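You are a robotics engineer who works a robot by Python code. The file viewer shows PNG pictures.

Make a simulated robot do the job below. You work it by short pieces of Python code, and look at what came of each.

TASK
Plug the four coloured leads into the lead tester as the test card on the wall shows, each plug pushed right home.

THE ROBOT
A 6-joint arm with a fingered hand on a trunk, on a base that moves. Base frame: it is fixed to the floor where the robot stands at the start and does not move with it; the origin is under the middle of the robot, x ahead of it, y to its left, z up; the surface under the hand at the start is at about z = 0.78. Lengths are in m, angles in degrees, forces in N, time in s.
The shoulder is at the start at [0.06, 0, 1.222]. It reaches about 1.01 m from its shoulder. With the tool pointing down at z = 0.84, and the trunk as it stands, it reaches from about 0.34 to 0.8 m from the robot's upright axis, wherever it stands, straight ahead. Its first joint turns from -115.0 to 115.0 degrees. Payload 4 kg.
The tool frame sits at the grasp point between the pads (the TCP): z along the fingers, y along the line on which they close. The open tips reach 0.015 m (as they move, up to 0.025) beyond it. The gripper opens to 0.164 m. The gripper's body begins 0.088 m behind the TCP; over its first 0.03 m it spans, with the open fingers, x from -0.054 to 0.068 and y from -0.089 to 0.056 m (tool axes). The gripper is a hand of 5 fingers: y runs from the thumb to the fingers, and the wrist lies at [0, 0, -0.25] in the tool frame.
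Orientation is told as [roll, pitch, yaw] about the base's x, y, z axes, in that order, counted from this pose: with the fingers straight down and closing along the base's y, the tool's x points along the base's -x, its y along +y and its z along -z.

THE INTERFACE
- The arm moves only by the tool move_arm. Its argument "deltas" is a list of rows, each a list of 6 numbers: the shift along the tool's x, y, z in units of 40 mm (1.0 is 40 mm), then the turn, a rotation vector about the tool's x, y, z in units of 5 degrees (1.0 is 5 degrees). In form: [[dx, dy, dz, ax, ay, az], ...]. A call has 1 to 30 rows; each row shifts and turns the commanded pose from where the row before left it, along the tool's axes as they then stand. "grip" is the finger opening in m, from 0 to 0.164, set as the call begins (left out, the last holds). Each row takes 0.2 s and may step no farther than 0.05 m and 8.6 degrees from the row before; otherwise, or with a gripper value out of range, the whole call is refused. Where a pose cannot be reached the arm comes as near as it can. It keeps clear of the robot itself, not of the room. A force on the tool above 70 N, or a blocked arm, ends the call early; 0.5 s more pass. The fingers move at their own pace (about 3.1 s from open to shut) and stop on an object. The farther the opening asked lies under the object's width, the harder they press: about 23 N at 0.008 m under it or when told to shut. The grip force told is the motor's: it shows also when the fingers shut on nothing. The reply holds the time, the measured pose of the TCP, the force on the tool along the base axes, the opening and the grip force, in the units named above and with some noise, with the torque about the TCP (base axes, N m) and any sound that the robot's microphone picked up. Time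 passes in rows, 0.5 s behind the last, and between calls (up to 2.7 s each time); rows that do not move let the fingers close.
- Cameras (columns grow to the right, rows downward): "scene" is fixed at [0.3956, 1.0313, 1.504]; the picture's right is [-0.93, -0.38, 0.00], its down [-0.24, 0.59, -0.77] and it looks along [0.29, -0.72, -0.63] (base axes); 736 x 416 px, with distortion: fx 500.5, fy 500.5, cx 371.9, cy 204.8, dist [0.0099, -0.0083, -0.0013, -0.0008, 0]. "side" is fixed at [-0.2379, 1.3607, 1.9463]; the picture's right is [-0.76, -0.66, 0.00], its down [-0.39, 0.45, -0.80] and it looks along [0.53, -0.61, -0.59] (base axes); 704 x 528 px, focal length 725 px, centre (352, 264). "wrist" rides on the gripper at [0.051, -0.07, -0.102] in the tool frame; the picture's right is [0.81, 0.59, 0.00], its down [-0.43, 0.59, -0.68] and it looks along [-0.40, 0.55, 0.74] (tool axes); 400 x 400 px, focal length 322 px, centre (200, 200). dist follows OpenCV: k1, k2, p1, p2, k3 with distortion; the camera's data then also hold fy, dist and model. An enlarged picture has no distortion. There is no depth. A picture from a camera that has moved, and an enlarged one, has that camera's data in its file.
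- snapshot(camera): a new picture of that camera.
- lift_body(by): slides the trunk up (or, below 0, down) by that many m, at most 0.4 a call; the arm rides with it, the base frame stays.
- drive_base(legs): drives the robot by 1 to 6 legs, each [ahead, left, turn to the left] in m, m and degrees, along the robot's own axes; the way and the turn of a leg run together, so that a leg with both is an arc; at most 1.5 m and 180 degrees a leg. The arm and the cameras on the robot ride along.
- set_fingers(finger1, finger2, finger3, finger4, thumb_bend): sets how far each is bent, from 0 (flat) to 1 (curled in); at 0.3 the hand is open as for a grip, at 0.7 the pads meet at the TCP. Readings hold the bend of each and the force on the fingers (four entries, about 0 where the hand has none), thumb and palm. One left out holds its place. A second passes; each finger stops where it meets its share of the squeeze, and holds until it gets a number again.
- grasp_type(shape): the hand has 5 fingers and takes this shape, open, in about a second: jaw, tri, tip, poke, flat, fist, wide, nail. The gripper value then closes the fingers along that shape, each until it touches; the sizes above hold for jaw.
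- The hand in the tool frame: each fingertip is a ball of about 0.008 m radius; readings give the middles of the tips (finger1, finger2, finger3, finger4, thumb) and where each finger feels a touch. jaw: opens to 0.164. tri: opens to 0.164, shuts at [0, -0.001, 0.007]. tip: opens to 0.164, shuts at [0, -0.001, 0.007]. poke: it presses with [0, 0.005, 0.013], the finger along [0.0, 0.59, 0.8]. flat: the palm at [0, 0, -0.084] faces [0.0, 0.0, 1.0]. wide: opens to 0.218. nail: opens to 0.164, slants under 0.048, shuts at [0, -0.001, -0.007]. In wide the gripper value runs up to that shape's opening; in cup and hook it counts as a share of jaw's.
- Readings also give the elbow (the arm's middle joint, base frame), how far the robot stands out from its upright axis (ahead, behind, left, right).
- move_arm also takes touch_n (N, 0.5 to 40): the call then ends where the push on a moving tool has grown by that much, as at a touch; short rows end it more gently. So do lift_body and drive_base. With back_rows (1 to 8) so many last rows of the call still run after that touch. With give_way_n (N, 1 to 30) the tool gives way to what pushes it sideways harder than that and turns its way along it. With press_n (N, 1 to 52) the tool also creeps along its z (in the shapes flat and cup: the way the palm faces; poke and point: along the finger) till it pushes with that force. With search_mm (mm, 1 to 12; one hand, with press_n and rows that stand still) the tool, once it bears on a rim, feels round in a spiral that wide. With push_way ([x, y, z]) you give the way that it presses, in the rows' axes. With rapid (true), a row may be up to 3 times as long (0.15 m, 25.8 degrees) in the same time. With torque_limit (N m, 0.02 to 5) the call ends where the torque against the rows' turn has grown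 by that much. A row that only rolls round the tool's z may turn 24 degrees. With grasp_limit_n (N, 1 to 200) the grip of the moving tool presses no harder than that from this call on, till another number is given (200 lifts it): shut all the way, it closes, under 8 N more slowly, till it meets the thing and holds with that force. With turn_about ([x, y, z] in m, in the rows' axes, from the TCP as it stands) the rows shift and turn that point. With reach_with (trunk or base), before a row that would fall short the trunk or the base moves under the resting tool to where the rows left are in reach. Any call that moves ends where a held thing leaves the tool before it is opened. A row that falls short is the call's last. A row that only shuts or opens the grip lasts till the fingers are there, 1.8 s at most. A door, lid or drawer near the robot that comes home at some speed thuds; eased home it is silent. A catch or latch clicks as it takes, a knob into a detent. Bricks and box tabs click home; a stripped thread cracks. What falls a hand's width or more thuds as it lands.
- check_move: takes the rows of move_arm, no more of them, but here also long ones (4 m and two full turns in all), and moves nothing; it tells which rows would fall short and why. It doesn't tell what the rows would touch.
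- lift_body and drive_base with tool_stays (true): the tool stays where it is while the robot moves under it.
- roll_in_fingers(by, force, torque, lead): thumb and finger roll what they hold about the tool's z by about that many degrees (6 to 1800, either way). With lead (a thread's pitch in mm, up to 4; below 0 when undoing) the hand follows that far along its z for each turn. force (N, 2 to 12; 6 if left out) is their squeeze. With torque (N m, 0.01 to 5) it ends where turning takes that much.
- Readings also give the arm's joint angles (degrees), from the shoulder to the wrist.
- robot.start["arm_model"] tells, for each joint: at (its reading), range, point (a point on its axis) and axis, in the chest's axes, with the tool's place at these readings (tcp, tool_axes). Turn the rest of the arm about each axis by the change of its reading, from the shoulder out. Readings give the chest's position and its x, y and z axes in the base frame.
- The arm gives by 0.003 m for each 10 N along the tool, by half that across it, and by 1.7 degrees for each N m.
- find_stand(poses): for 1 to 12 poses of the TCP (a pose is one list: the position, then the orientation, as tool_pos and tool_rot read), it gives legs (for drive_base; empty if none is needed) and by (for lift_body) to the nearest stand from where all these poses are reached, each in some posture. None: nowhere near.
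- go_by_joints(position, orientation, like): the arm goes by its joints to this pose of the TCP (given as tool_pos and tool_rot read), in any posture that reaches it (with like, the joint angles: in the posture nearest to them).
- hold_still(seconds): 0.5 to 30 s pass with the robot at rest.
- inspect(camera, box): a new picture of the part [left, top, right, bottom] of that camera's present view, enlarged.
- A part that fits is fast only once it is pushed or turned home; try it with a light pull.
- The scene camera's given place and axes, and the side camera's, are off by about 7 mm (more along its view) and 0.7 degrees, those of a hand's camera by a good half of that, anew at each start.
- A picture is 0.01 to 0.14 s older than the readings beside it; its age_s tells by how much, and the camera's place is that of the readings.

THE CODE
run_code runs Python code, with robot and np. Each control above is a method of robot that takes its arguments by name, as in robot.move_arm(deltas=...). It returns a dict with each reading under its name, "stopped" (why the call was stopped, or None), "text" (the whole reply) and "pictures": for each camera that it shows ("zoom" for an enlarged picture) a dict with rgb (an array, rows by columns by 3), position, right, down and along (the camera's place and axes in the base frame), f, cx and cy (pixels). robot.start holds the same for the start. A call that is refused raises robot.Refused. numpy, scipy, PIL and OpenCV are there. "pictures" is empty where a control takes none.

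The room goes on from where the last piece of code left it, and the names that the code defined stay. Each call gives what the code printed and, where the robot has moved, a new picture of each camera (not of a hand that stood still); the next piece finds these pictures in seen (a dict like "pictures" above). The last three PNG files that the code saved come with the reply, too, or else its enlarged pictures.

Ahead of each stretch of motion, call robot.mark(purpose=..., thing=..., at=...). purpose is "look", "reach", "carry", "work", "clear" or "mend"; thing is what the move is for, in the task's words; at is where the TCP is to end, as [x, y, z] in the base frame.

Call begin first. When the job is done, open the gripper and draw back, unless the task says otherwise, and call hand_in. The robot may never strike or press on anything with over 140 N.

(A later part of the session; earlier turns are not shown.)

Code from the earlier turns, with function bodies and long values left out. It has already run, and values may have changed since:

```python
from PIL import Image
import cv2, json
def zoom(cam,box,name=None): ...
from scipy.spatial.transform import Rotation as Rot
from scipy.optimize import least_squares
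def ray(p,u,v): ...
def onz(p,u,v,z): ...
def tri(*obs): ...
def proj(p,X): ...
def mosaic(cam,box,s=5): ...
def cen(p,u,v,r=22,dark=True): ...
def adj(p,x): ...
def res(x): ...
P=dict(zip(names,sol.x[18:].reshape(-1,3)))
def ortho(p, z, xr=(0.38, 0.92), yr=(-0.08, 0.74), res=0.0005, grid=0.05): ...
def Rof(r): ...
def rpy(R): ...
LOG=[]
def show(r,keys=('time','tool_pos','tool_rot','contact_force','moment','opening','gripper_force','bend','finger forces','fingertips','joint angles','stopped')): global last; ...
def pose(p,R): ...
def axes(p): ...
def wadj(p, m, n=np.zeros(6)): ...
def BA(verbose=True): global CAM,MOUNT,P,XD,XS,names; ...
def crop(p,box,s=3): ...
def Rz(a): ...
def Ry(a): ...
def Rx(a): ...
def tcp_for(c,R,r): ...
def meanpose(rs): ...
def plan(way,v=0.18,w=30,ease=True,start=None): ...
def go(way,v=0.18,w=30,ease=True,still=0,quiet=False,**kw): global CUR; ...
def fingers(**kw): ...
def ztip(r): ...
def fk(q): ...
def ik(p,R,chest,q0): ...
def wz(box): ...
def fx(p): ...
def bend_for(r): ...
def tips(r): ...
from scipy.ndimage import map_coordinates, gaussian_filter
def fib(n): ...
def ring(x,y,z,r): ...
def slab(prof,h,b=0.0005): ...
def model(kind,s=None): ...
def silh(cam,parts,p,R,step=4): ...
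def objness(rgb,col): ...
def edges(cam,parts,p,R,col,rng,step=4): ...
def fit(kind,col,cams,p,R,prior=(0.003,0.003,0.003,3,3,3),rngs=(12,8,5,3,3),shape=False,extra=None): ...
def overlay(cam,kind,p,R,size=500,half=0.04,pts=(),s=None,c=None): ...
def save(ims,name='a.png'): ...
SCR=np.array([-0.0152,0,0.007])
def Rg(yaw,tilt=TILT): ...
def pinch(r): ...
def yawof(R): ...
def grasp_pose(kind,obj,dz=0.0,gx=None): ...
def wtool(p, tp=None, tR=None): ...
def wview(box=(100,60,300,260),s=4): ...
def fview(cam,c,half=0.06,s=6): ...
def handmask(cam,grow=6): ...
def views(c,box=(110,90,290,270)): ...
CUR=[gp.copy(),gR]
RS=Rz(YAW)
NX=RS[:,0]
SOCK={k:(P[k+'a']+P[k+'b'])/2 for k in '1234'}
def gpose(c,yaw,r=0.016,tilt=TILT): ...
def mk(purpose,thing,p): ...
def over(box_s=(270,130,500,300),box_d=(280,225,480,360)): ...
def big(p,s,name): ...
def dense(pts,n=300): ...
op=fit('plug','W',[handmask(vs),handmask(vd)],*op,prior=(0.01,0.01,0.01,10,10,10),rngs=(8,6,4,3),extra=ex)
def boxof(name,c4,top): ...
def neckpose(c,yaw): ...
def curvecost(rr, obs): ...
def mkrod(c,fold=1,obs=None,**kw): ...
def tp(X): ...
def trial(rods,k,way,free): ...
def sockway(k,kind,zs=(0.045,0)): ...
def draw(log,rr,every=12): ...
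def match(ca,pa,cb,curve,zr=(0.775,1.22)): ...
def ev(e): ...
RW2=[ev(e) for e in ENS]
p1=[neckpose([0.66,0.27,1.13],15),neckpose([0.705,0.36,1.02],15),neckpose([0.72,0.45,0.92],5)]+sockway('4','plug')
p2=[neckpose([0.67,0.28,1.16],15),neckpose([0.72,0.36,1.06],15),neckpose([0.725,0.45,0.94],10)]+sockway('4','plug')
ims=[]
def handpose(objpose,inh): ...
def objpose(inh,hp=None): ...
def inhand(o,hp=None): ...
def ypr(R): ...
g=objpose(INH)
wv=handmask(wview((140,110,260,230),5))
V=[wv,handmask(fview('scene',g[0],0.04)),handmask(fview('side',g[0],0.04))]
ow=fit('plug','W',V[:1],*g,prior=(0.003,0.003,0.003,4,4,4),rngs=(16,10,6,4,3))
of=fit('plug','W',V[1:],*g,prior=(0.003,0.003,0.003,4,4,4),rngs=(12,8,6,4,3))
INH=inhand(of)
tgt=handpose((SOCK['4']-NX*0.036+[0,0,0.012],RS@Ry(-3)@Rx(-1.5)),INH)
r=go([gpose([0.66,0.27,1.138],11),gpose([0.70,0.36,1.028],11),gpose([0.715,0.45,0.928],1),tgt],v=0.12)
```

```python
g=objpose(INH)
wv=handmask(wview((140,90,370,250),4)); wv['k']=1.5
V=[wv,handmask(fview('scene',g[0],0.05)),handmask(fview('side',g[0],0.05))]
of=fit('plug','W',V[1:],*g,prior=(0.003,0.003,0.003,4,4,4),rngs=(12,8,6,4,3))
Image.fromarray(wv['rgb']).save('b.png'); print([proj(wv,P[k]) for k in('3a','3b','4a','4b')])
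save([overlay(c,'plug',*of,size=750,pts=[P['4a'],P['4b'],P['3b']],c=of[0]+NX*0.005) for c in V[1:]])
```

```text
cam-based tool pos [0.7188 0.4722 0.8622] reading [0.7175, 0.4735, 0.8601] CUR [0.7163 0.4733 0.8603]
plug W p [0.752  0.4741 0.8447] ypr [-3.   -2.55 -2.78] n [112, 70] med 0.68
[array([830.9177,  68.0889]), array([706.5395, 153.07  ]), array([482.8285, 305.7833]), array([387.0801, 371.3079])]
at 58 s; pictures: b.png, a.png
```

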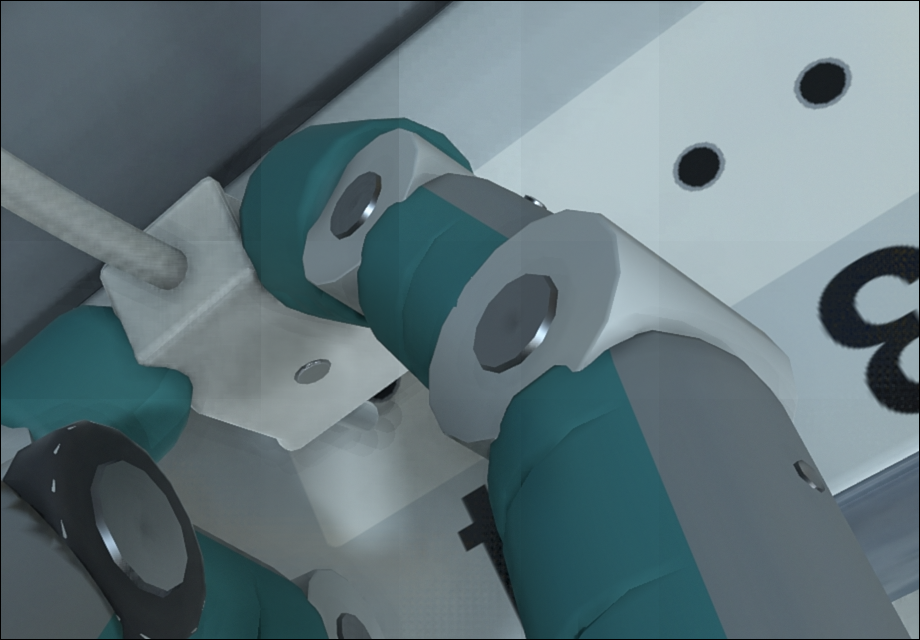

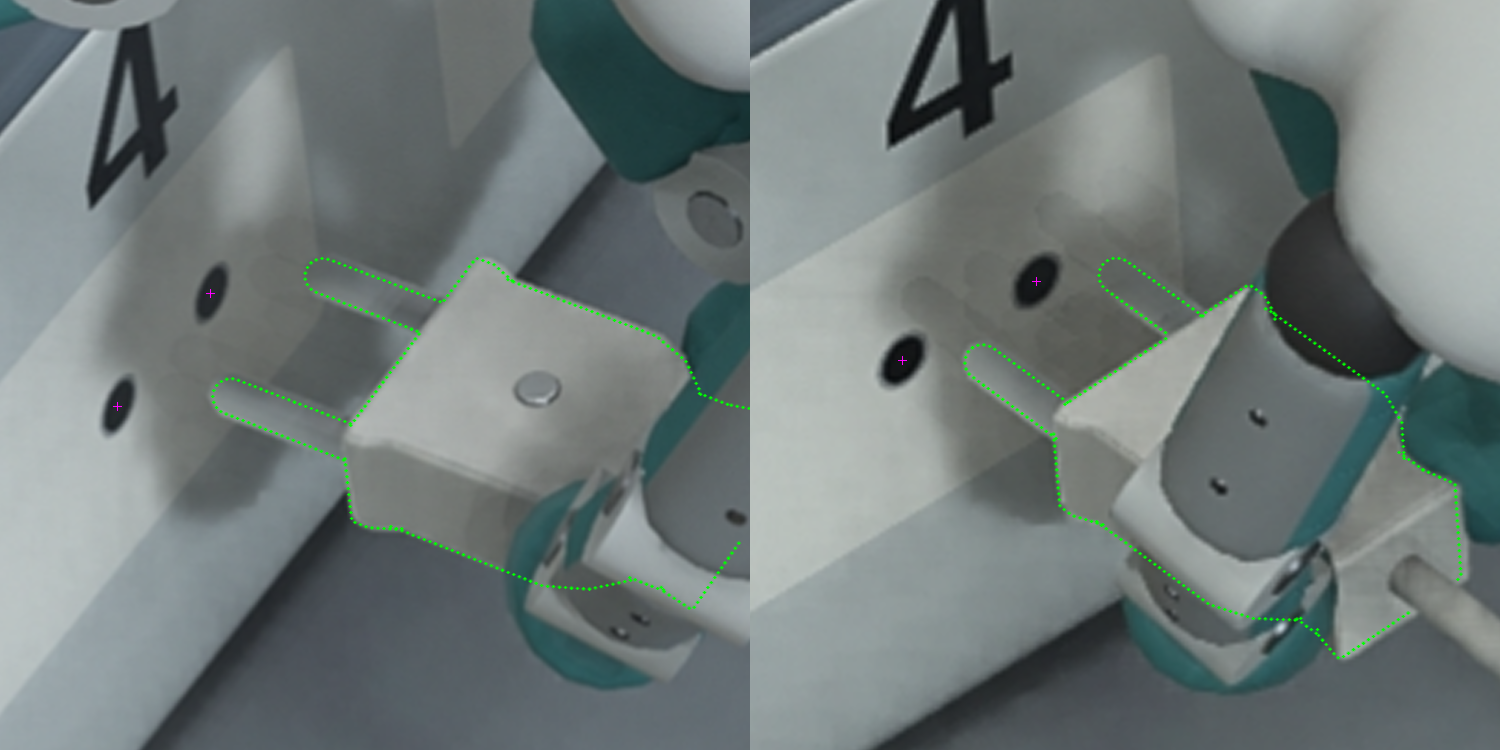

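```python
def tie(wv,marks,sp=0.002,sr=0.15):
    # correct a wrist view (and give the true tool pose) from marks {name: pixel} on the tester
    def mv(x):
        q={k:v for k,v in wv.items()}; Rr=Rot.from_rotvec(x[3:]).as_matrix()
        q['position']=CUR[0]+x[:3]+Rr@(wv['position']-CUR[0])
        for k in('right','down','along'): q[k]=Rr@wv[k]
        return q
    f=lambda x: np.r_[x[:3]/sp,np.degrees(x[3:])/sr,np.concatenate([(proj(mv(x),P[k] if isinstance(k,str) else k)-uv)/0.7 for k,uv in marks.items()])]
    s=least_squares(f,np.zeros(6),x_scale=1e-3); print('tie',s.x[:3]*1000,np.degrees(s.x[3:]),'res',np.round(s.fun[6:],1))
    return mv(s.x),(CUR[0]+s.x[:3],Rot.from_rotvec(s.x[3:]).as_matrix()@CUR[1])
def automarks(wv,ks):
    out={}
    for k in ks:
        u=proj(wv,P[k]); r=int(wv['f']/((P[k]-wv['position'])@wv['along'])*(0.0065 if len(k)==2 else 0.014))
        out[k]=np.array(cen(wv,*u,r=r))
    return out
def edges(cam,parts,p,R,col,rng,step=4):
    if ('_o',col) not in cam:
        cam[('_o',col)]=gaussian_filter(objness(cam['rgb'],col),0.8*cam.get('k',1)); cam['_g']=gaussian_filter(cam['rgb'].astype(float).mean(2),0.8*cam.get('k',1))
    O,G=cam[('_o',col)],cam['_g'];H,W=O.shape;ts=np.arange(-rng,rng+.01,0.5);res=[]
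    for k,a,b,t,q,n in silh(cam,parts,p,R,step):
        if not(rng<q[0]<W-rng and rng<q[1]<H-rng): continue
        if 'mask' in cam and cam['mask'][int(q[1]),int(q[0])]: continue
        xy=q[None]+ts[:,None]*n-0.5
        v=map_coordinates(O if parts[k][1] else G,[xy[:,1],xy[:,0]],order=1)
        g=-np.gradient(v,0.5); g=g if (parts[k][1] and col!='W') else np.abs(g)
        i=np.argmax(g*np.exp(-(ts/(1.3*rng))**2))
        if g[i]<(2.0 if parts[k][1] else 3)/cam.get('k',1) or i in(0,len(ts)-1): continue
        den=g[i-1]-2*g[i]+g[i+1]; d=ts[i]+(0.25*(g[i-1]-g[i+1])/den if den<-1e-6 else 0)
        res.append((k,a,b,t,q+np.clip(d,-rng,rng)*n,n,1.0 if parts[k][1] else 0.5))
    return res
def fingermask(cam,hp,ft,grow=0.0):
    # rough capsules of the five fingers, from their bases to their tips
    m=np.zeros(cam['rgb'].shape[:2],np.uint8)
    for tip,ang in zip(np.array(ft),(-18,54,126,198,270)):
        e=np.array([np.cos(np.radians(ang)),np.sin(np.radians(ang)),0]); b=e*0.046+[0,0,-0.088]
        d=tip-b; L=np.linalg.norm(d); nrm=e-d*(e@d)/L**2; nrm/=np.linalg.norm(nrm)
        if L<0.092: nrm=np.cross(np.cross(d,[0,0,1.]),d); nrm/=np.linalg.norm(nrm)
        h=np.sqrt(max(0.116**2-L**2,0))*0.45
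        for t in np.linspace(0,1,40):
            X=hp[0]+hp[1]@(b+d*t+nrm*h*4*t*(1-t)); z=(X-cam['position'])@cam['along']
            if z>0.03 and t<0.9: cv2.circle(m,tuple(int(v) for v in proj(cam,X)),int(cam['f']*(0.0095+grow)/z),1,-1)
    return m>0
mk_=automarks(wv,['3a','3b']); print(mk_)
w2,TRUE=tie(wv,mk_)
def kp(cam,X,uv,w): return (cam,np.array(X,float),np.array(uv,float),w)
ex=[kp(w2,SCR,(313,371),3),kp(w2,[-0.0378,0.0086,-0.0069],(210,178),1),kp(w2,[-0.0378,-0.0086,-0.0069],(102,272),1),kp(w2,[-0.0378,-0.0086,0.0069],(138,364),1),kp(w2,[-0.0002,-0.0139,0.0069],(290,451),1)]
o3=fit('plug','W',[w2]+V[1:],*of,prior=(0.004,0.004,0.004,5,5,5),rngs=(8,6,4,3),extra=ex)
print('rel',RS.T@(o3[0]-SOCK['4']),ypr(RS.T@o3[1]))
save([overlay(c,'plug',*o3,size=600,pts=[P['4a'],P['4b'],o3[0]+o3[1]@SCR]) for c in [w2]+V[1:]])
```

```text
{'3a': array([822.9235,  83.2972]), '3b': array([698.814 , 166.9779])}
tie [-0.0149  1.8436 -1.0766] [-0.025  0.009  0.025] res [-0.2 -0.3  0.3  0.2]
plug W p [0.7508 0.4743 0.8451] ypr [-3.17 -2.24 -1.4 ] n [81, 110, 75] med 1.02
rel [-0.0353  0.0026  0.0113] [-0.1 -2.2 -1.4]
at 58 s; pictures: a.png
```

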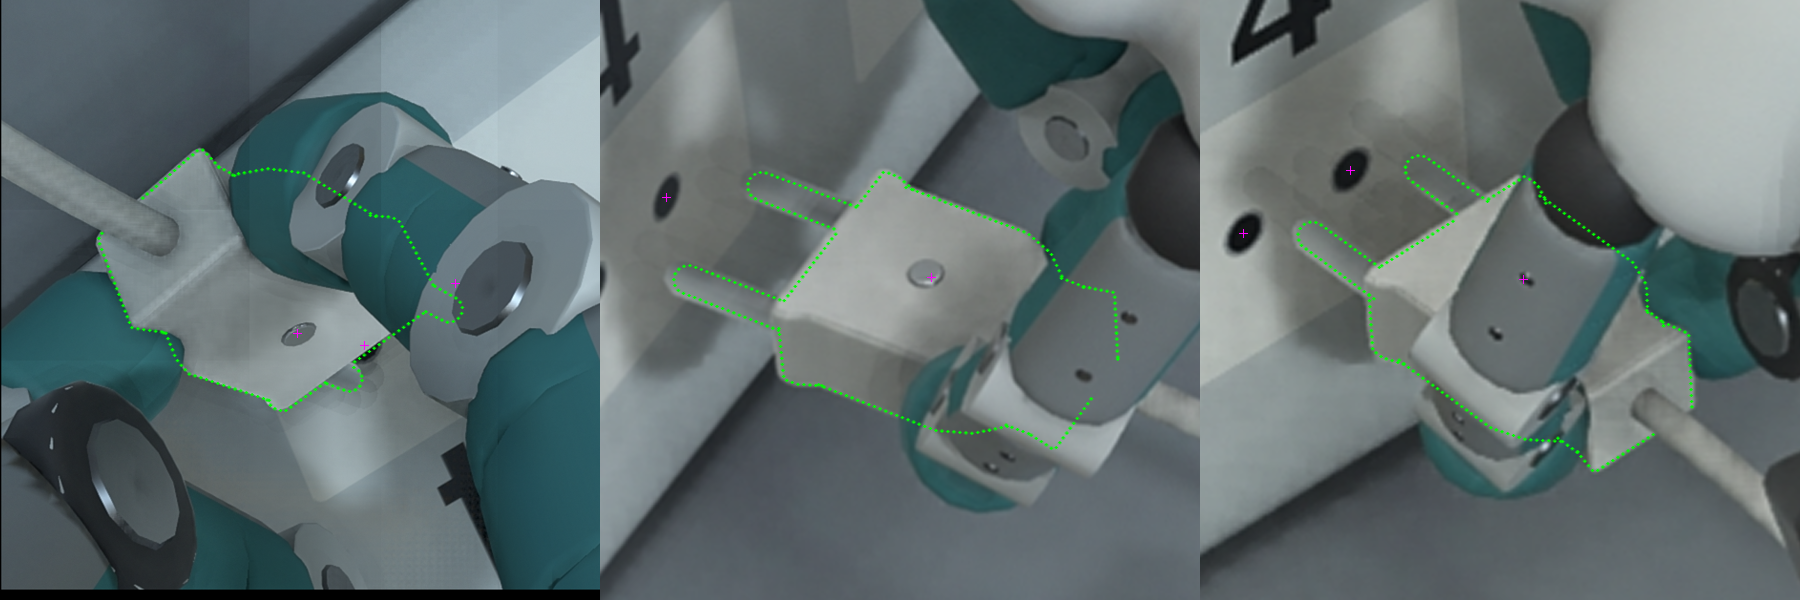

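```python
o=((of[0]+o3[0])/2,RS@Rot.from_euler('ZYX',[0,-2.4,-2.0],degrees=True).as_matrix())
CUR=[TRUE[0].copy(),TRUE[1].copy()]; INH=inhand(o)
tgt=handpose((SOCK['4']-NX*0.0225+[0,0,-0.0003],RS@Ry(-1.0)@Rx(-0.5)),INH)
print(tgt[0]-CUR[0], tgt[0]+np.array(last['fingertips'])@tgt[1].T)
mk('carry','white lead, plug to outlet 4',tgt[0])
r=go([tgt],v=0.03,quiet=True)
def check(kind,col,key,marks,ex=(),box=(140,90,370,250),name='a.png'):
    global V,TRUE,of,o3,w2
    g=objpose(INH)
    wv=handmask(wview(box,4)); wv['k']=1.5
    V=[wv,handmask(fview('scene',g[0],0.04)),handmask(fview('side',g[0],0.04))]
    for c in V[1:]: c['mask']|=fingermask(c,CUR,last['fingertips'])
    of=fit(kind,col,V[1:],*g,prior=(0.002,0.002,0.002,2,2,2),rngs=(8,6,4,3))
    w2,TRUE=tie(wv,automarks(wv,marks)) if marks else (wv,CUR)
    V[0]=w2; g=objpose(INH,TRUE)
    o3=fit(kind,col,V,*g,prior=(0.002,0.002,0.002,2,2,2),rngs=(6,4,3,3))
    tipx=0.019 if kind=='plug' else 0.012
    for n_,q in(('hand',g),('fixed',of),('all',o3)): print(n_,'tip rel mm',np.round(RS.T@(q[0]+q[1]@[tipx,0,0]-SOCK[key])*1000,1),ypr(RS.T@q[1]))
    pts=[P[key+'a'],P[key+'b']] if kind=='plug' else [P[key]]
    save([overlay(c,kind,*o3,size=600,pts=pts,half=0.035,c=o3[0]) for c in V],name)
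check('plug','W','4',['3a','3b'])
```

```text
[ 0.0124 -0.0036 -0.0105] [[0.7298 0.4891 0.8385]
 [0.8162 0.5222 0.9086]
 [0.7963 0.3859 0.8941]
 [0.7281 0.459  0.8376]
 [0.7344 0.4665 0.8963]]
time: 59.1
tool_pos: [0.7304, 0.47, 0.852]
tool_rot: [27.4, 6.2, -98.9]
contact_force: [-0.5, -0.4, -0.5]
moment: [0.04, 0.02, 0.01]
bend: [0.64, 0.0, 0.0, 0.66, 1.0]
finger forces: [4.4, 0.0, 0.0, 4.3, 0.0, 0.1]
joint angles: [-16.1, 20.3, 0.0, 110.8, -16.2, 22.1, 39.9]
stopped: None
* touch : [[0.0106, -0.0046, 0.0114], None, None, [-0.0077, -0.0033, 0.0096], None]
* joints allow a turn about the tool's z of : [130.0, -210.0]
rows 5 err mm [ 1.7 -1.5  3.3] deg [ 0.05 -0.28 -0.39]
cam-based tool pos [0.7288 0.4702 0.8523] reading [0.7304, 0.47, 0.852] CUR [0.7304 0.47   0.852 ]
plug W p [0.767  0.4714 0.8366] ypr [-4.07 -0.82 -0.46] n [62, 41] med 0.77
tie [-2.4442  1.2964 -2.3068] [-0.0193  0.0181  0.0257] res [ 0.1 -0.3 -0.2  0.2]
plug W p [0.7634 0.4699 0.8337] ypr [-2.7  -1.45 -0.81] n [78, 95, 45] med 0.73
hand tip rel mm [-4.2 -0.6  1.3] [-0.4 -1.3 -0.5]
fixed tip rel mm [0.  0.3 3.1] [-1.  -0.8 -0.5]
all tip rel mm [-3.5 -1.   0.4] [ 0.4 -1.4 -0.8]
at 59 s; pictures: scene, wrist, side, a.png
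```

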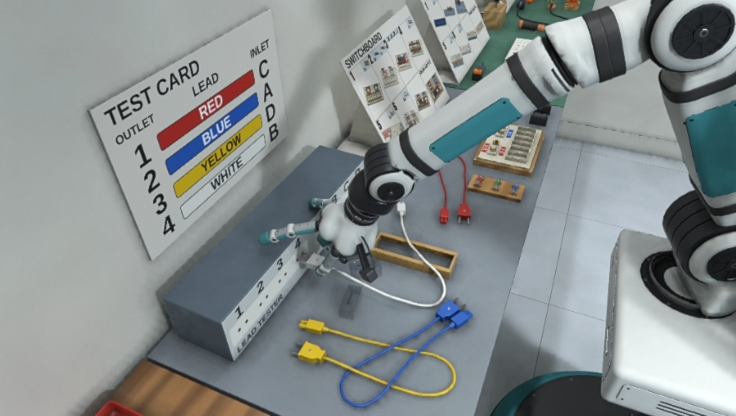

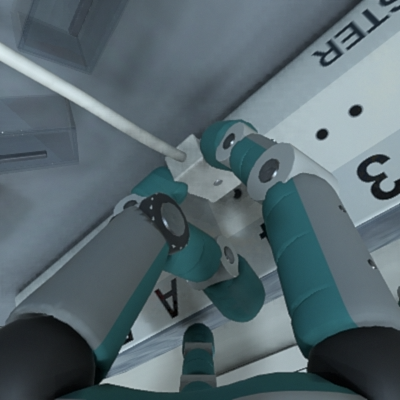

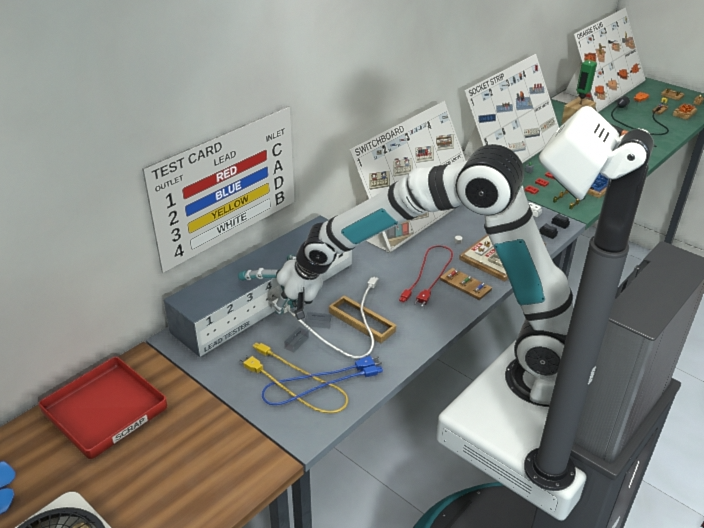

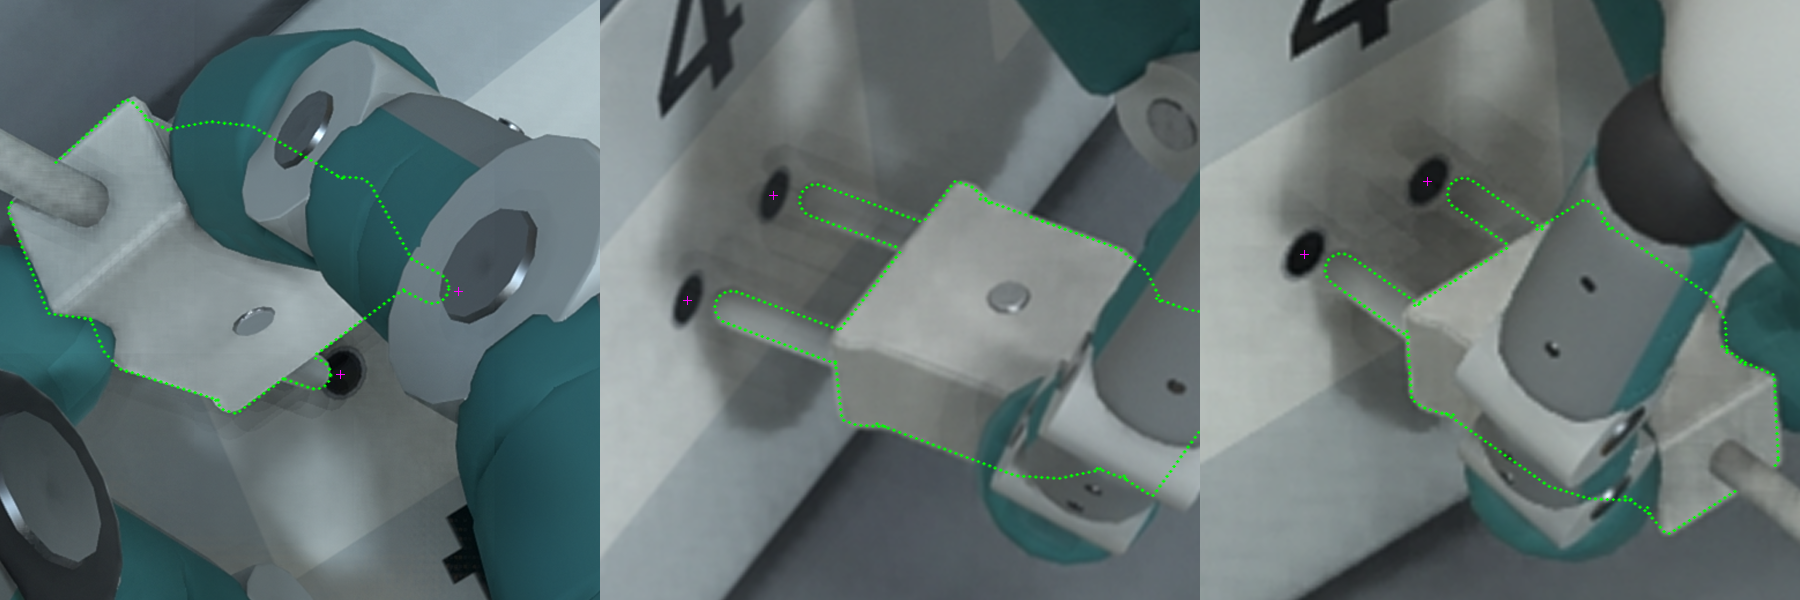

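```python
def go(way,v=0.18,w=30,ease=True,still=0,quiet=False,**kw):
    global CUR
    rows=plan(way,v,w,ease)+[[0.]*6]*still
    if not quiet:
        c=robot.check_move(deltas=rows[:30]); t=c['text'].split('\n')[0]
        if 'every row is in reach' not in t: print(c['text']); raise Exception('reach')
    p0=CUR[0].copy(); pm0=np.array(last['tool_pos']); L=np.linalg.norm(np.asarray(way[-1][0])-CUR[0])
    for i in range(0,len(rows),30):
        r=robot.move_arm(deltas=rows[i:i+30],**kw)
        if r['stopped']: break
    show(r,('time','tool_pos','contact_force','finger forces','joint angles','stopped'))
    pm,Rm=np.array(r['tool_pos']),Rof(r); pt,Rt=np.asarray(way[-1][0],float),way[-1][1]
    e=Rot.from_matrix(Rm@Rt.T).as_rotvec()
    print('rows',len(rows),'err mm',np.round((pm-pt)*1000,1),'deg',np.round(np.degrees(e),2),'pinch tips',r['fingertips'][0],r['fingertips'][3])
    if r['stopped'] and L<0.06: CUR=[p0+pm-pm0,Rt]
    elif r['stopped'] or np.linalg.norm(pm-pt)>0.008: CUR=[pm,Rm]
    else:
        k=0.4 if L>0.1 else 0.0
        CUR=[pt+k*(pm-pt),Rot.from_rotvec(k*e).as_matrix()@Rt]
    return r
_show=show
def show(r,keys=()):
    global last
    last=r; LOG.append({k:v for k,v in r.items() if k!='pictures'})
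    s=' | '.join('%s %s'%(k,r[k]) for k in keys if k in r)
    s+=''.join(' | *%s %s'%(k,r[k]) for k in r if k not in robot.start and not k.startswith(('joints allow','stopped in')))
    print(s); return r
CUR=[TRUE[0].copy(),TRUE[1].copy()]; INH=inhand(o3)
d0=RS@np.array([0.002,0.001,-0.0004])
mk('work','white lead, plug into outlet 4',CUR[0]+d0+NX*0.021)
r=go([(CUR[0]+d0,CUR[1]),(CUR[0]+d0+NX*0.009,CUR[1])],v=0.012,ease=False,quiet=True,touch_n=6)
print(r['text'])
```

```text
time 60.6 | tool_pos [0.7393, 0.4714, 0.8517] | contact_force [-2.1, 1.1, -0.3] | finger forces [5.2, 0.0, 0.0, 5.2, 0.0, 0.0] | joint angles [-15.8, 21.7, 0.0, 108.8, -15.3, 22.7, 38.7] | stopped None | *touch [[0.0094, -0.0057, 0.0104], None, None, [-0.0075, -0.0044, 0.0111], None]
rows 5 err mm [ 0.3 -0.3  2.4] deg [ 0.02 -0.02 -0.03] pinch tips [0.0153, -0.0078, 0.0101] [-0.0139, -0.0038, 0.0088]
time: 60.6
tool_pos: [0.7393, 0.4714, 0.8517]
tool_rot: [27.4, 6.2, -98.9]
contact_force: [-2.1, 1.1, -0.3]
moment: [0.04, 0.02, 0.01]
opening: 0.0484
gripper_force: 5.4
shape: fingers
bend: [0.64, 0.0, 0.0, 0.65, 1.0]
finger forces: [5.2, 0.0, 0.0, 5.2, 0.0, 0.0]
fingertips: [[0.0153, -0.0078, 0.0101], [0.0691, 0.0944, -0.011], [-0.0694, 0.095, -0.011], [-0.0139, -0.0038, 0.0088], [0.0009, 0.0274, -0.0396]]
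touch: [[0.0094, -0.0057, 0.0104], -, -, [-0.0075, -0.0044, 0.0111], -]
joint angles: [-15.8, 21.7, 0.0, 108.8, -15.3, 22.7, 38.7]
elbow: [0.3023, 0.3732, 1.3065]
joints allow a turn about the tool's z of: [130.0, -210.0]
trunk travel left (down, up): [-0.521, 0.469]
robot x, y, heading: [0.0811, 0.3289, -0.2]
stands out: [0.76, 0.328, 0.308, 0.308]
chest position: [0.0807, 0.3299, 0.9925]
chest axes: [[1.0, -0.0032, -0.0012], [0.0032, 1.0, -0.0014], [0.0012, 0.0013, 1.0]]
at 61 s; pictures: scene, wrist, side
```

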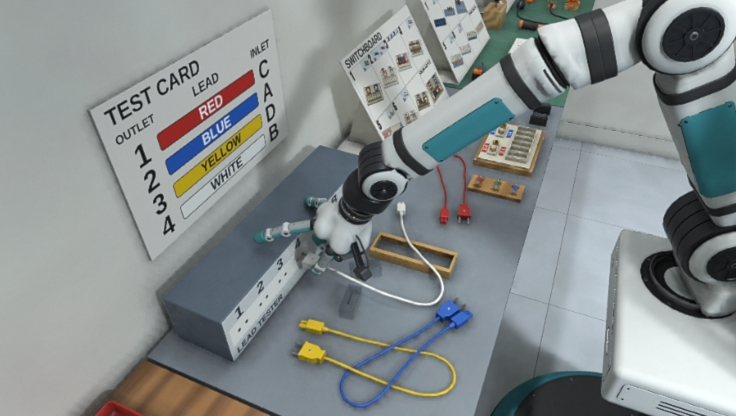

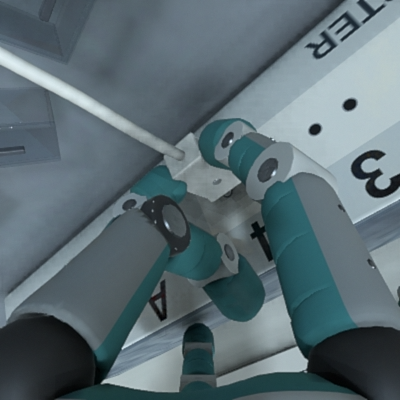

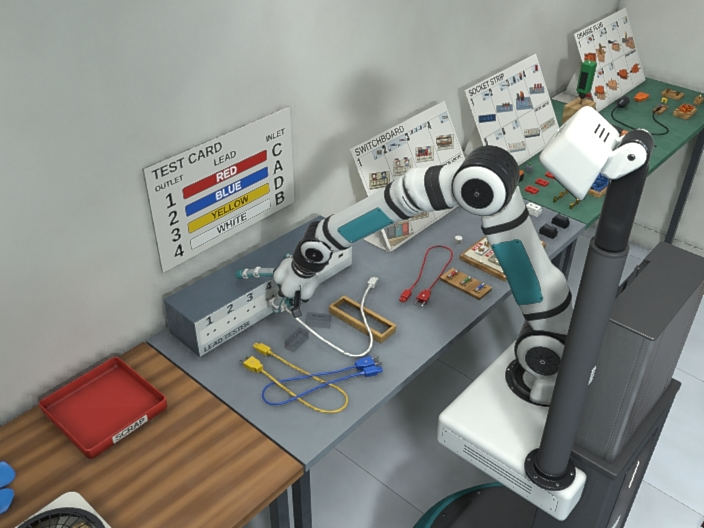

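```python
r=go([(CUR[0]+NX*0.017,CUR[1])],v=0.012,ease=False,quiet=True,touch_n=9)
print(r['text'].split('\n')[0:3], r['moment'], r['fingertips'])
def side(key,half=0.035,name='a.png',pts=None):
    global V
    c=SOCK[key]-NX*0.012
    V=[handmask(fview('scene',c,0.04)),handmask(fview('side',c,0.04))]
    kind='plug' if key in '1234' else 'conn'
    wv=wview((140,110,300,250),4)
    save([overlay(c_,kind,SOCK[key],RS,size=750,half=half,c=c) for c_ in V],name); Image.fromarray(wv['rgb']).save('b.png')
side('4')
```

```text
time 62.8 | tool_pos [0.7491, 0.4696, 0.8523] | contact_force [-6.5, 0.9, 1.5] | finger forces [5.5, 0.1, 0.1, 6.4, 0.1, 0.0] | joint angles [-15.4, 23.0, 0.0, 106.6, -13.9, 24.0, 37.0] | stopped stopped in row 8: the force on the tool changed by as much as was asked; the commanded pose now lies on the row's line, as far along as the tool got | *touch [[0.0098, -0.0072, 0.0104], None, None, [-0.0094, -0.004, 0.0111], None]
rows 8 err mm [-6.9 -1.2  3. ] deg [-0.1   0.5   0.13] pinch tips [0.0162, -0.0088, 0.0111] [-0.0145, -0.0056, 0.0101]
['time: 62.8', 'tool_pos: [0.7491, 0.4696, 0.8523]', 'tool_rot: [26.9, 6.0, -98.8]'] [-0.01, 0.07, 0.0] [[0.0162, -0.0088, 0.0111], [0.0691, 0.0944, -0.011], [-0.0694, 0.095, -0.011], [-0.0145, -0.0056, 0.0101], [0.0002, 0.0283, -0.0426]]
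cam-based tool pos [0.747  0.4688 0.8527] reading [0.7491, 0.4696, 0.8523] CUR [0.7488 0.4699 0.8499]
at 63 s; pictures: scene, wrist, side, a.png, b.png
```

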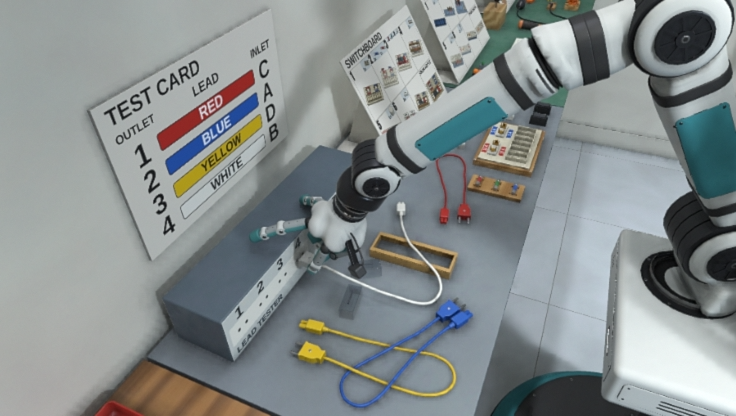

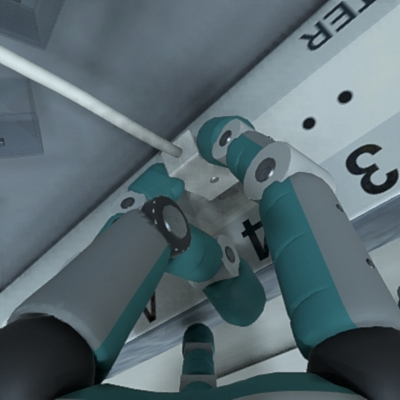

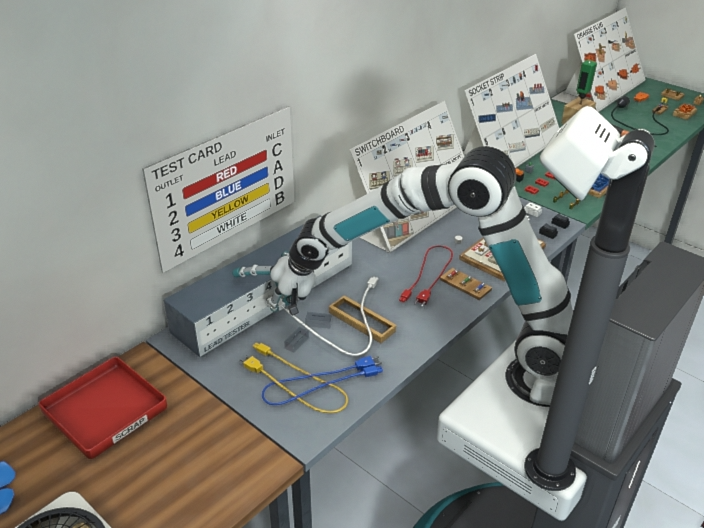

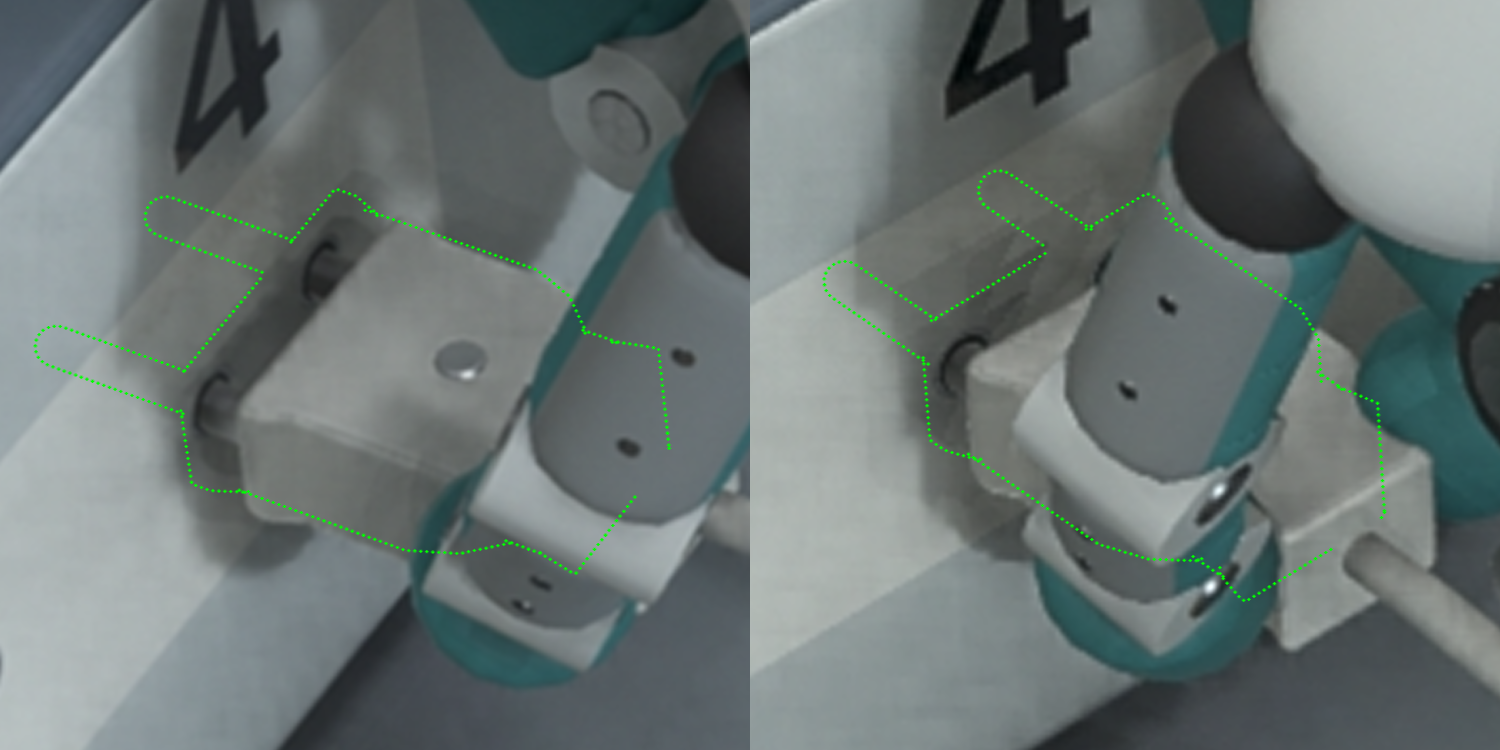

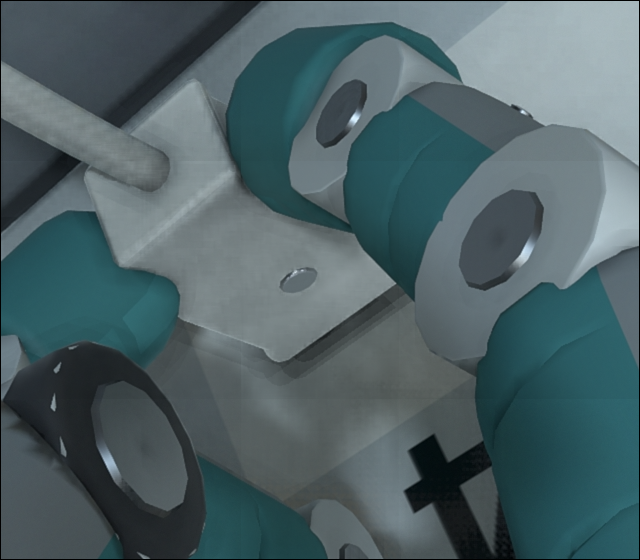

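```python
for c in V: c['mask']|=fingermask(c,CUR,last['fingertips'])
wv=handmask(wview((140,90,370,250),4)); wv['k']=1.5
w2,TRUE=tie(wv,automarks(wv,['3a','3b']))
o3=fit('plug','W',[w2]+V,SOCK['4']-NX*0.0062+[0,0,-0.0006],RS@Ry(-2),prior=(0.003,0.001,0.001,2,3,2),rngs=(12,8,6,4,3))
print(RS.T@(o3[0]-SOCK['4']),ypr(RS.T@o3[1]), 'in hand',inhand(o3,TRUE)[0],INH[0])
print('tips in plug frame',(np.array(last['fingertips'])[[0,3]]@TRUE[1].T+TRUE[0]-o3[0])@o3[1])
save([overlay(c,'plug',*o3,size=600,half=0.035) for c in [w2]+V])
```

```text
cam-based tool pos [0.747  0.4688 0.8527] reading [0.7491, 0.4696, 0.8523] CUR [0.7488 0.4699 0.8499]
tie [10.7377  0.0566 -7.5051] [ 0.9051 -0.0388 -0.5863] res [  5.1   9.4  -5.3 -10.1]
plug W p [0.7792 0.4703 0.8327] ypr [-3.33  3.25  0.53] n [54, 63, 22] med 0.54
[-0.0067  0.0002 -0.0011] [-0.2  3.3  0.5] in hand [0.0024 0.0126 0.0178] [0.0023 0.0238 0.0307]
tips in plug frame [[-0.0203  0.0164 -0.0034]
 [-0.0211 -0.0144 -0.0046]]
at 63 s; pictures: a.png
```

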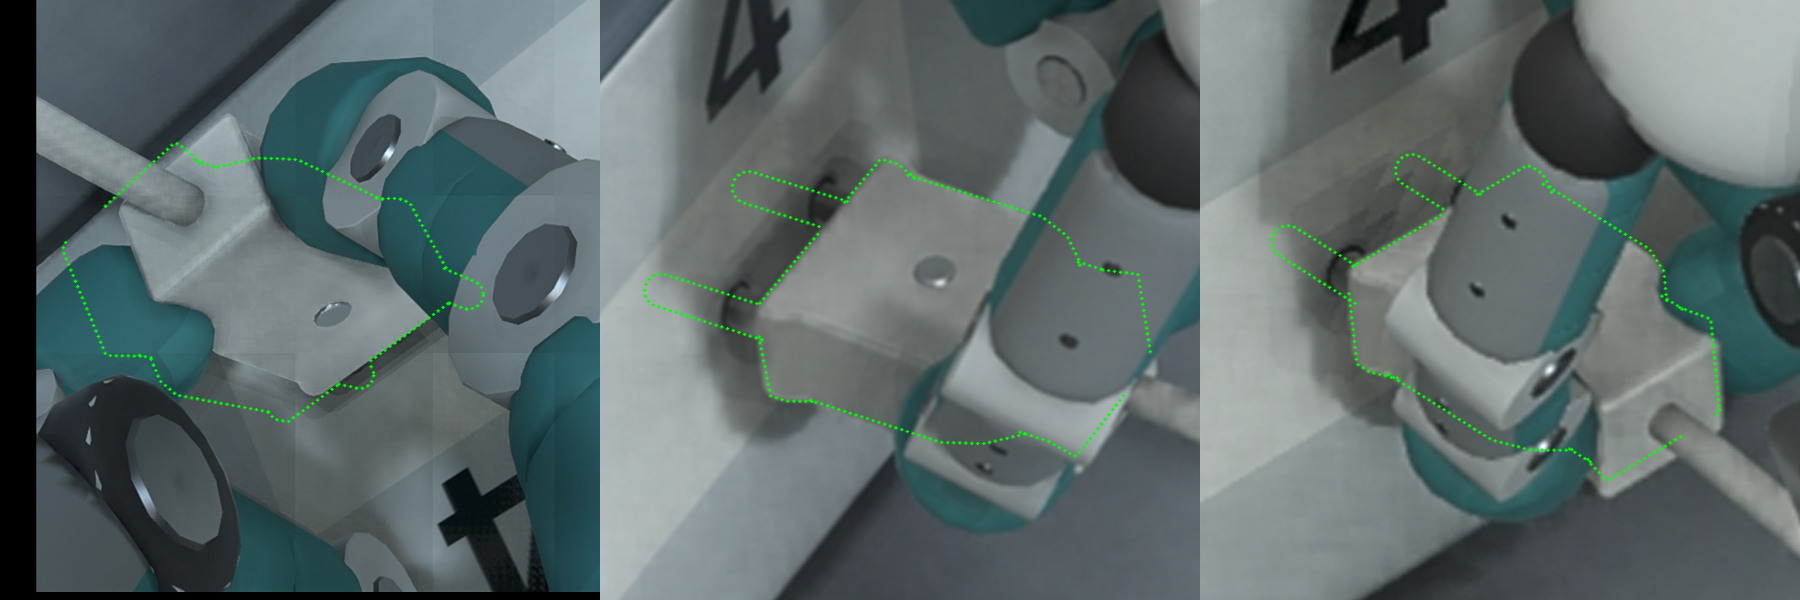

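```python
r=go([(CUR[0]+NX*0.012+[0,0,0.001],CUR[1])],v=0.01,ease=False,quiet=True,touch_n=12)
print(r['text'])
side('4')
```

```text
time 64.8 | tool_pos [0.7586, 0.4698, 0.853] | contact_force [-11.0, -0.2, 1.1] | finger forces [7.7, 0.0, 0.0, 9.3, 0.0, 0.0] | joint angles [-15.0, 24.5, 0.0, 104.1, -12.8, 25.1, 35.5] | stopped None | *touch [[0.013, -0.0098, 0.0119], None, None, [-0.0123, -0.0071, 0.0124], None]
rows 7 err mm [-2.2  0.6  2.1] deg [-0.14  0.91  0.17] pinch tips [0.0159, -0.0121, 0.0104] [-0.0173, -0.0083, 0.0112]
time: 64.8
tool_pos: [0.7586, 0.4698, 0.853]
tool_rot: [26.5, 5.9, -98.8]
contact_force: [-11.0, -0.2, 1.1]
moment: [-0.04, 0.2, 0.01]
opening: 0.0532
gripper_force: 7.9
shape: fingers
bend: [0.62, 0.0, 0.0, 0.63, 1.0]
finger forces: [7.7, 0.0, 0.0, 9.3, 0.0, 0.0]
fingertips: [[0.0159, -0.0121, 0.0104], [0.0691, 0.0944, -0.011], [-0.0694, 0.095, -0.011], [-0.0173, -0.0083, 0.0112], [0.0003, 0.0273, -0.0413]]
touch: [[0.013, -0.0098, 0.0119], -, -, [-0.0123, -0.0071, 0.0124], -]
joint angles: [-15.0, 24.5, 0.0, 104.1, -12.8, 25.1, 35.5]
elbow: [0.3145, 0.3737, 1.2985]
joints allow a turn about the tool's z of: [130.0, -210.0]
trunk travel left (down, up): [-0.521, 0.469]
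robot x, y, heading: [0.0812, 0.3289, -0.2]
stands out: [0.78, 0.328, 0.308, 0.308]
chest position: [0.0809, 0.3306, 0.992]
chest axes: [[1.0, -0.0034, -0.0002], [0.0034, 1.0, -0.0013], [0.0002, 0.0013, 1.0]]
cam-based tool pos [0.7587 0.469  0.8524] reading [0.7586, 0.4698, 0.853] CUR [0.7608 0.4692 0.8509]
at 65 s; pictures: scene, wrist, side, a.png, b.png
```

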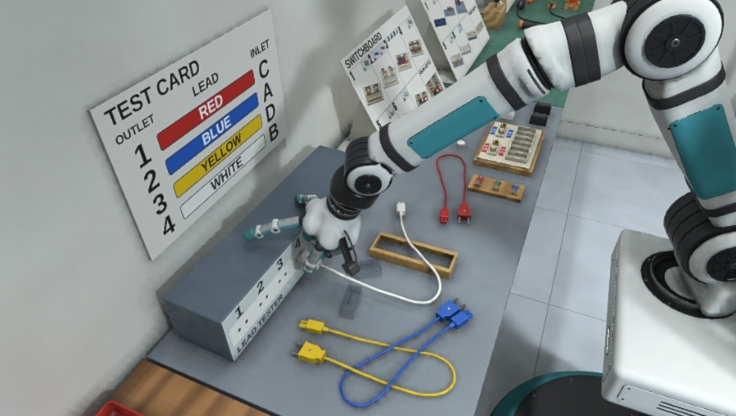

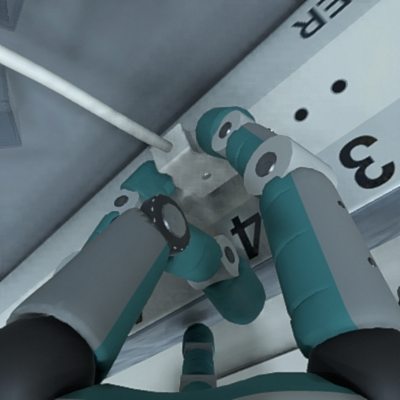

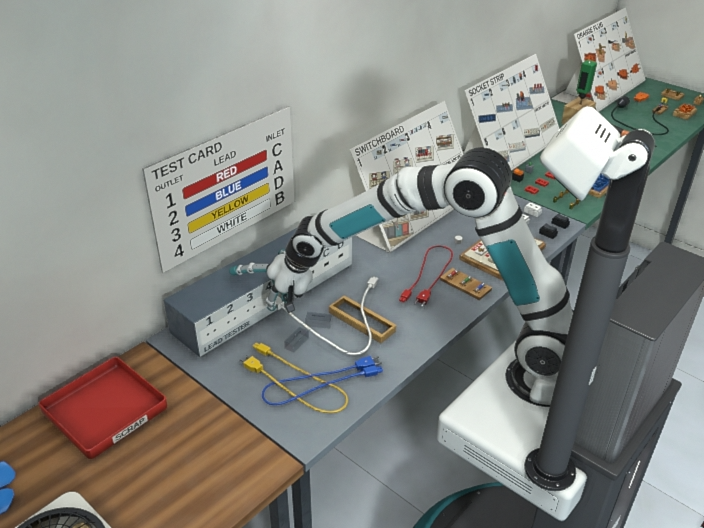

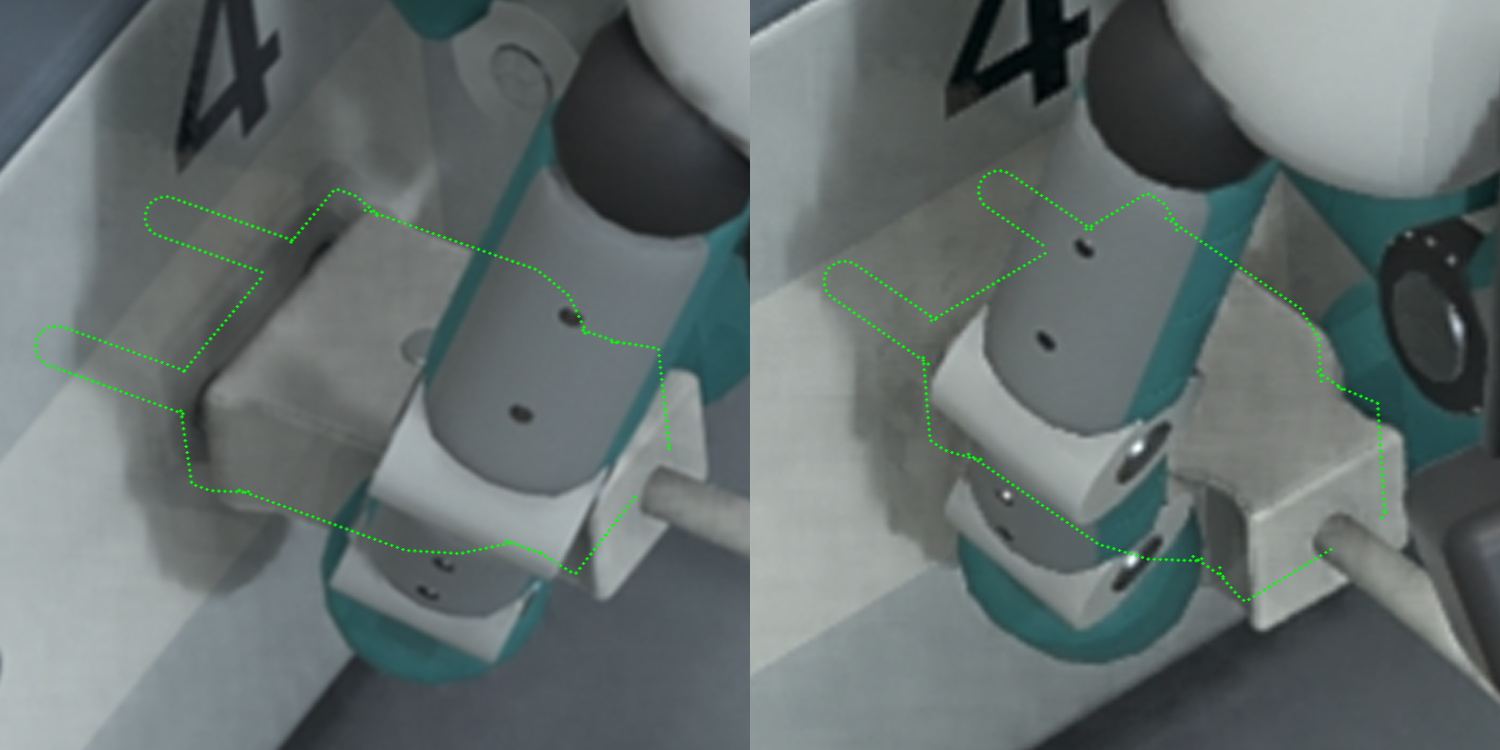

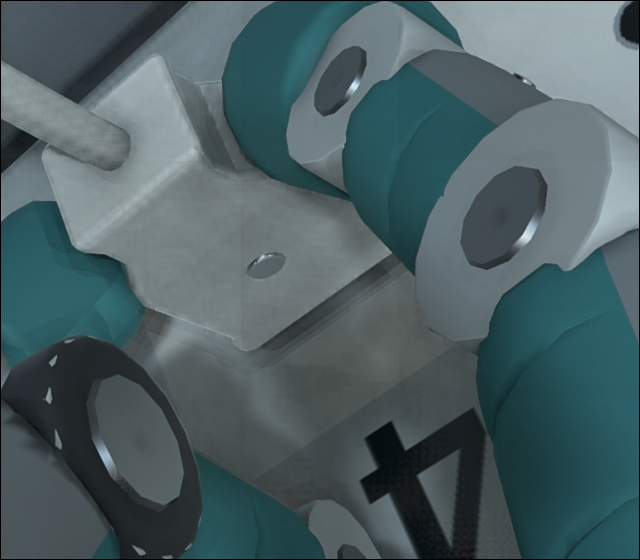

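```python
r=go([(CUR[0]+NX*0.006+[0,0,0.0005],CUR[1])],v=0.008,ease=False,quiet=True,touch_n=12,still=2)
print(r['text'])
side('4')
```

```text
time 66.1 | tool_pos [0.7635, 0.4698, 0.8528] | contact_force [-15.3, -1.1, 3.1] | finger forces [8.5, 0.0, 0.0, 10.5, 0.1, 0.1] | joint angles [-14.9, 25.2, 0.0, 103.1, -12.4, 25.7, 35.0] | stopped None | *mean force [-15.34, -0.4, 1.63] | *touch [[0.013, -0.0101, 0.0119], None, None, [-0.0118, -0.0071, 0.0127], None] | *heard snap
rows 6 err mm [-3.3  0.9  1.4] deg [-0.14  0.91  0.07] pinch tips [0.017, -0.0128, 0.0112] [-0.0174, -0.0095, 0.0111]
time: 66.1
tool_pos: [0.7635, 0.4698, 0.8528]
tool_rot: [26.5, 5.9, -98.9]
contact_force: [-15.3, -1.1, 3.1]
mean force: [-15.34, -0.4, 1.63]
moment: [-0.01, 0.26, 0.03]
opening: 0.0535
gripper_force: 9.5
shape: fingers
bend: [0.62, 0.0, 0.0, 0.62, 1.0]
finger forces: [8.5, 0.0, 0.0, 10.5, 0.1, 0.1]
fingertips: [[0.017, -0.0128, 0.0112], [0.0691, 0.0944, -0.011], [-0.0694, 0.095, -0.011], [-0.0174, -0.0095, 0.0111], [0.0003, 0.0273, -0.0413]]
touch: [[0.013, -0.0101, 0.0119], -, -, [-0.0118, -0.0071, 0.0127], -]
joint angles: [-14.9, 25.2, 0.0, 103.1, -12.4, 25.7, 35.0]
elbow: [0.3158, 0.3774, 1.2941]
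joints allow a turn about the tool's z of: [130.0, -200.0]
trunk travel left (down, up): [-0.521, 0.469]
robot x, y, heading: [0.0811, 0.3289, -0.2]
stands out: [0.784, 0.328, 0.308, 0.308]
chest position: [0.0811, 0.33, 0.9924]
chest axes: [[1.0, -0.0032, 0.0001], [0.0032, 1.0, -0.0013], [-0.0001, 0.0013, 1.0]]
heard: snap
cam-based tool pos [0.7633 0.4672 0.8522] reading [0.7635, 0.4698, 0.8528] CUR [0.7668 0.4689 0.8514]
at 66 s; pictures: scene, wrist, side, a.png, b.png
```

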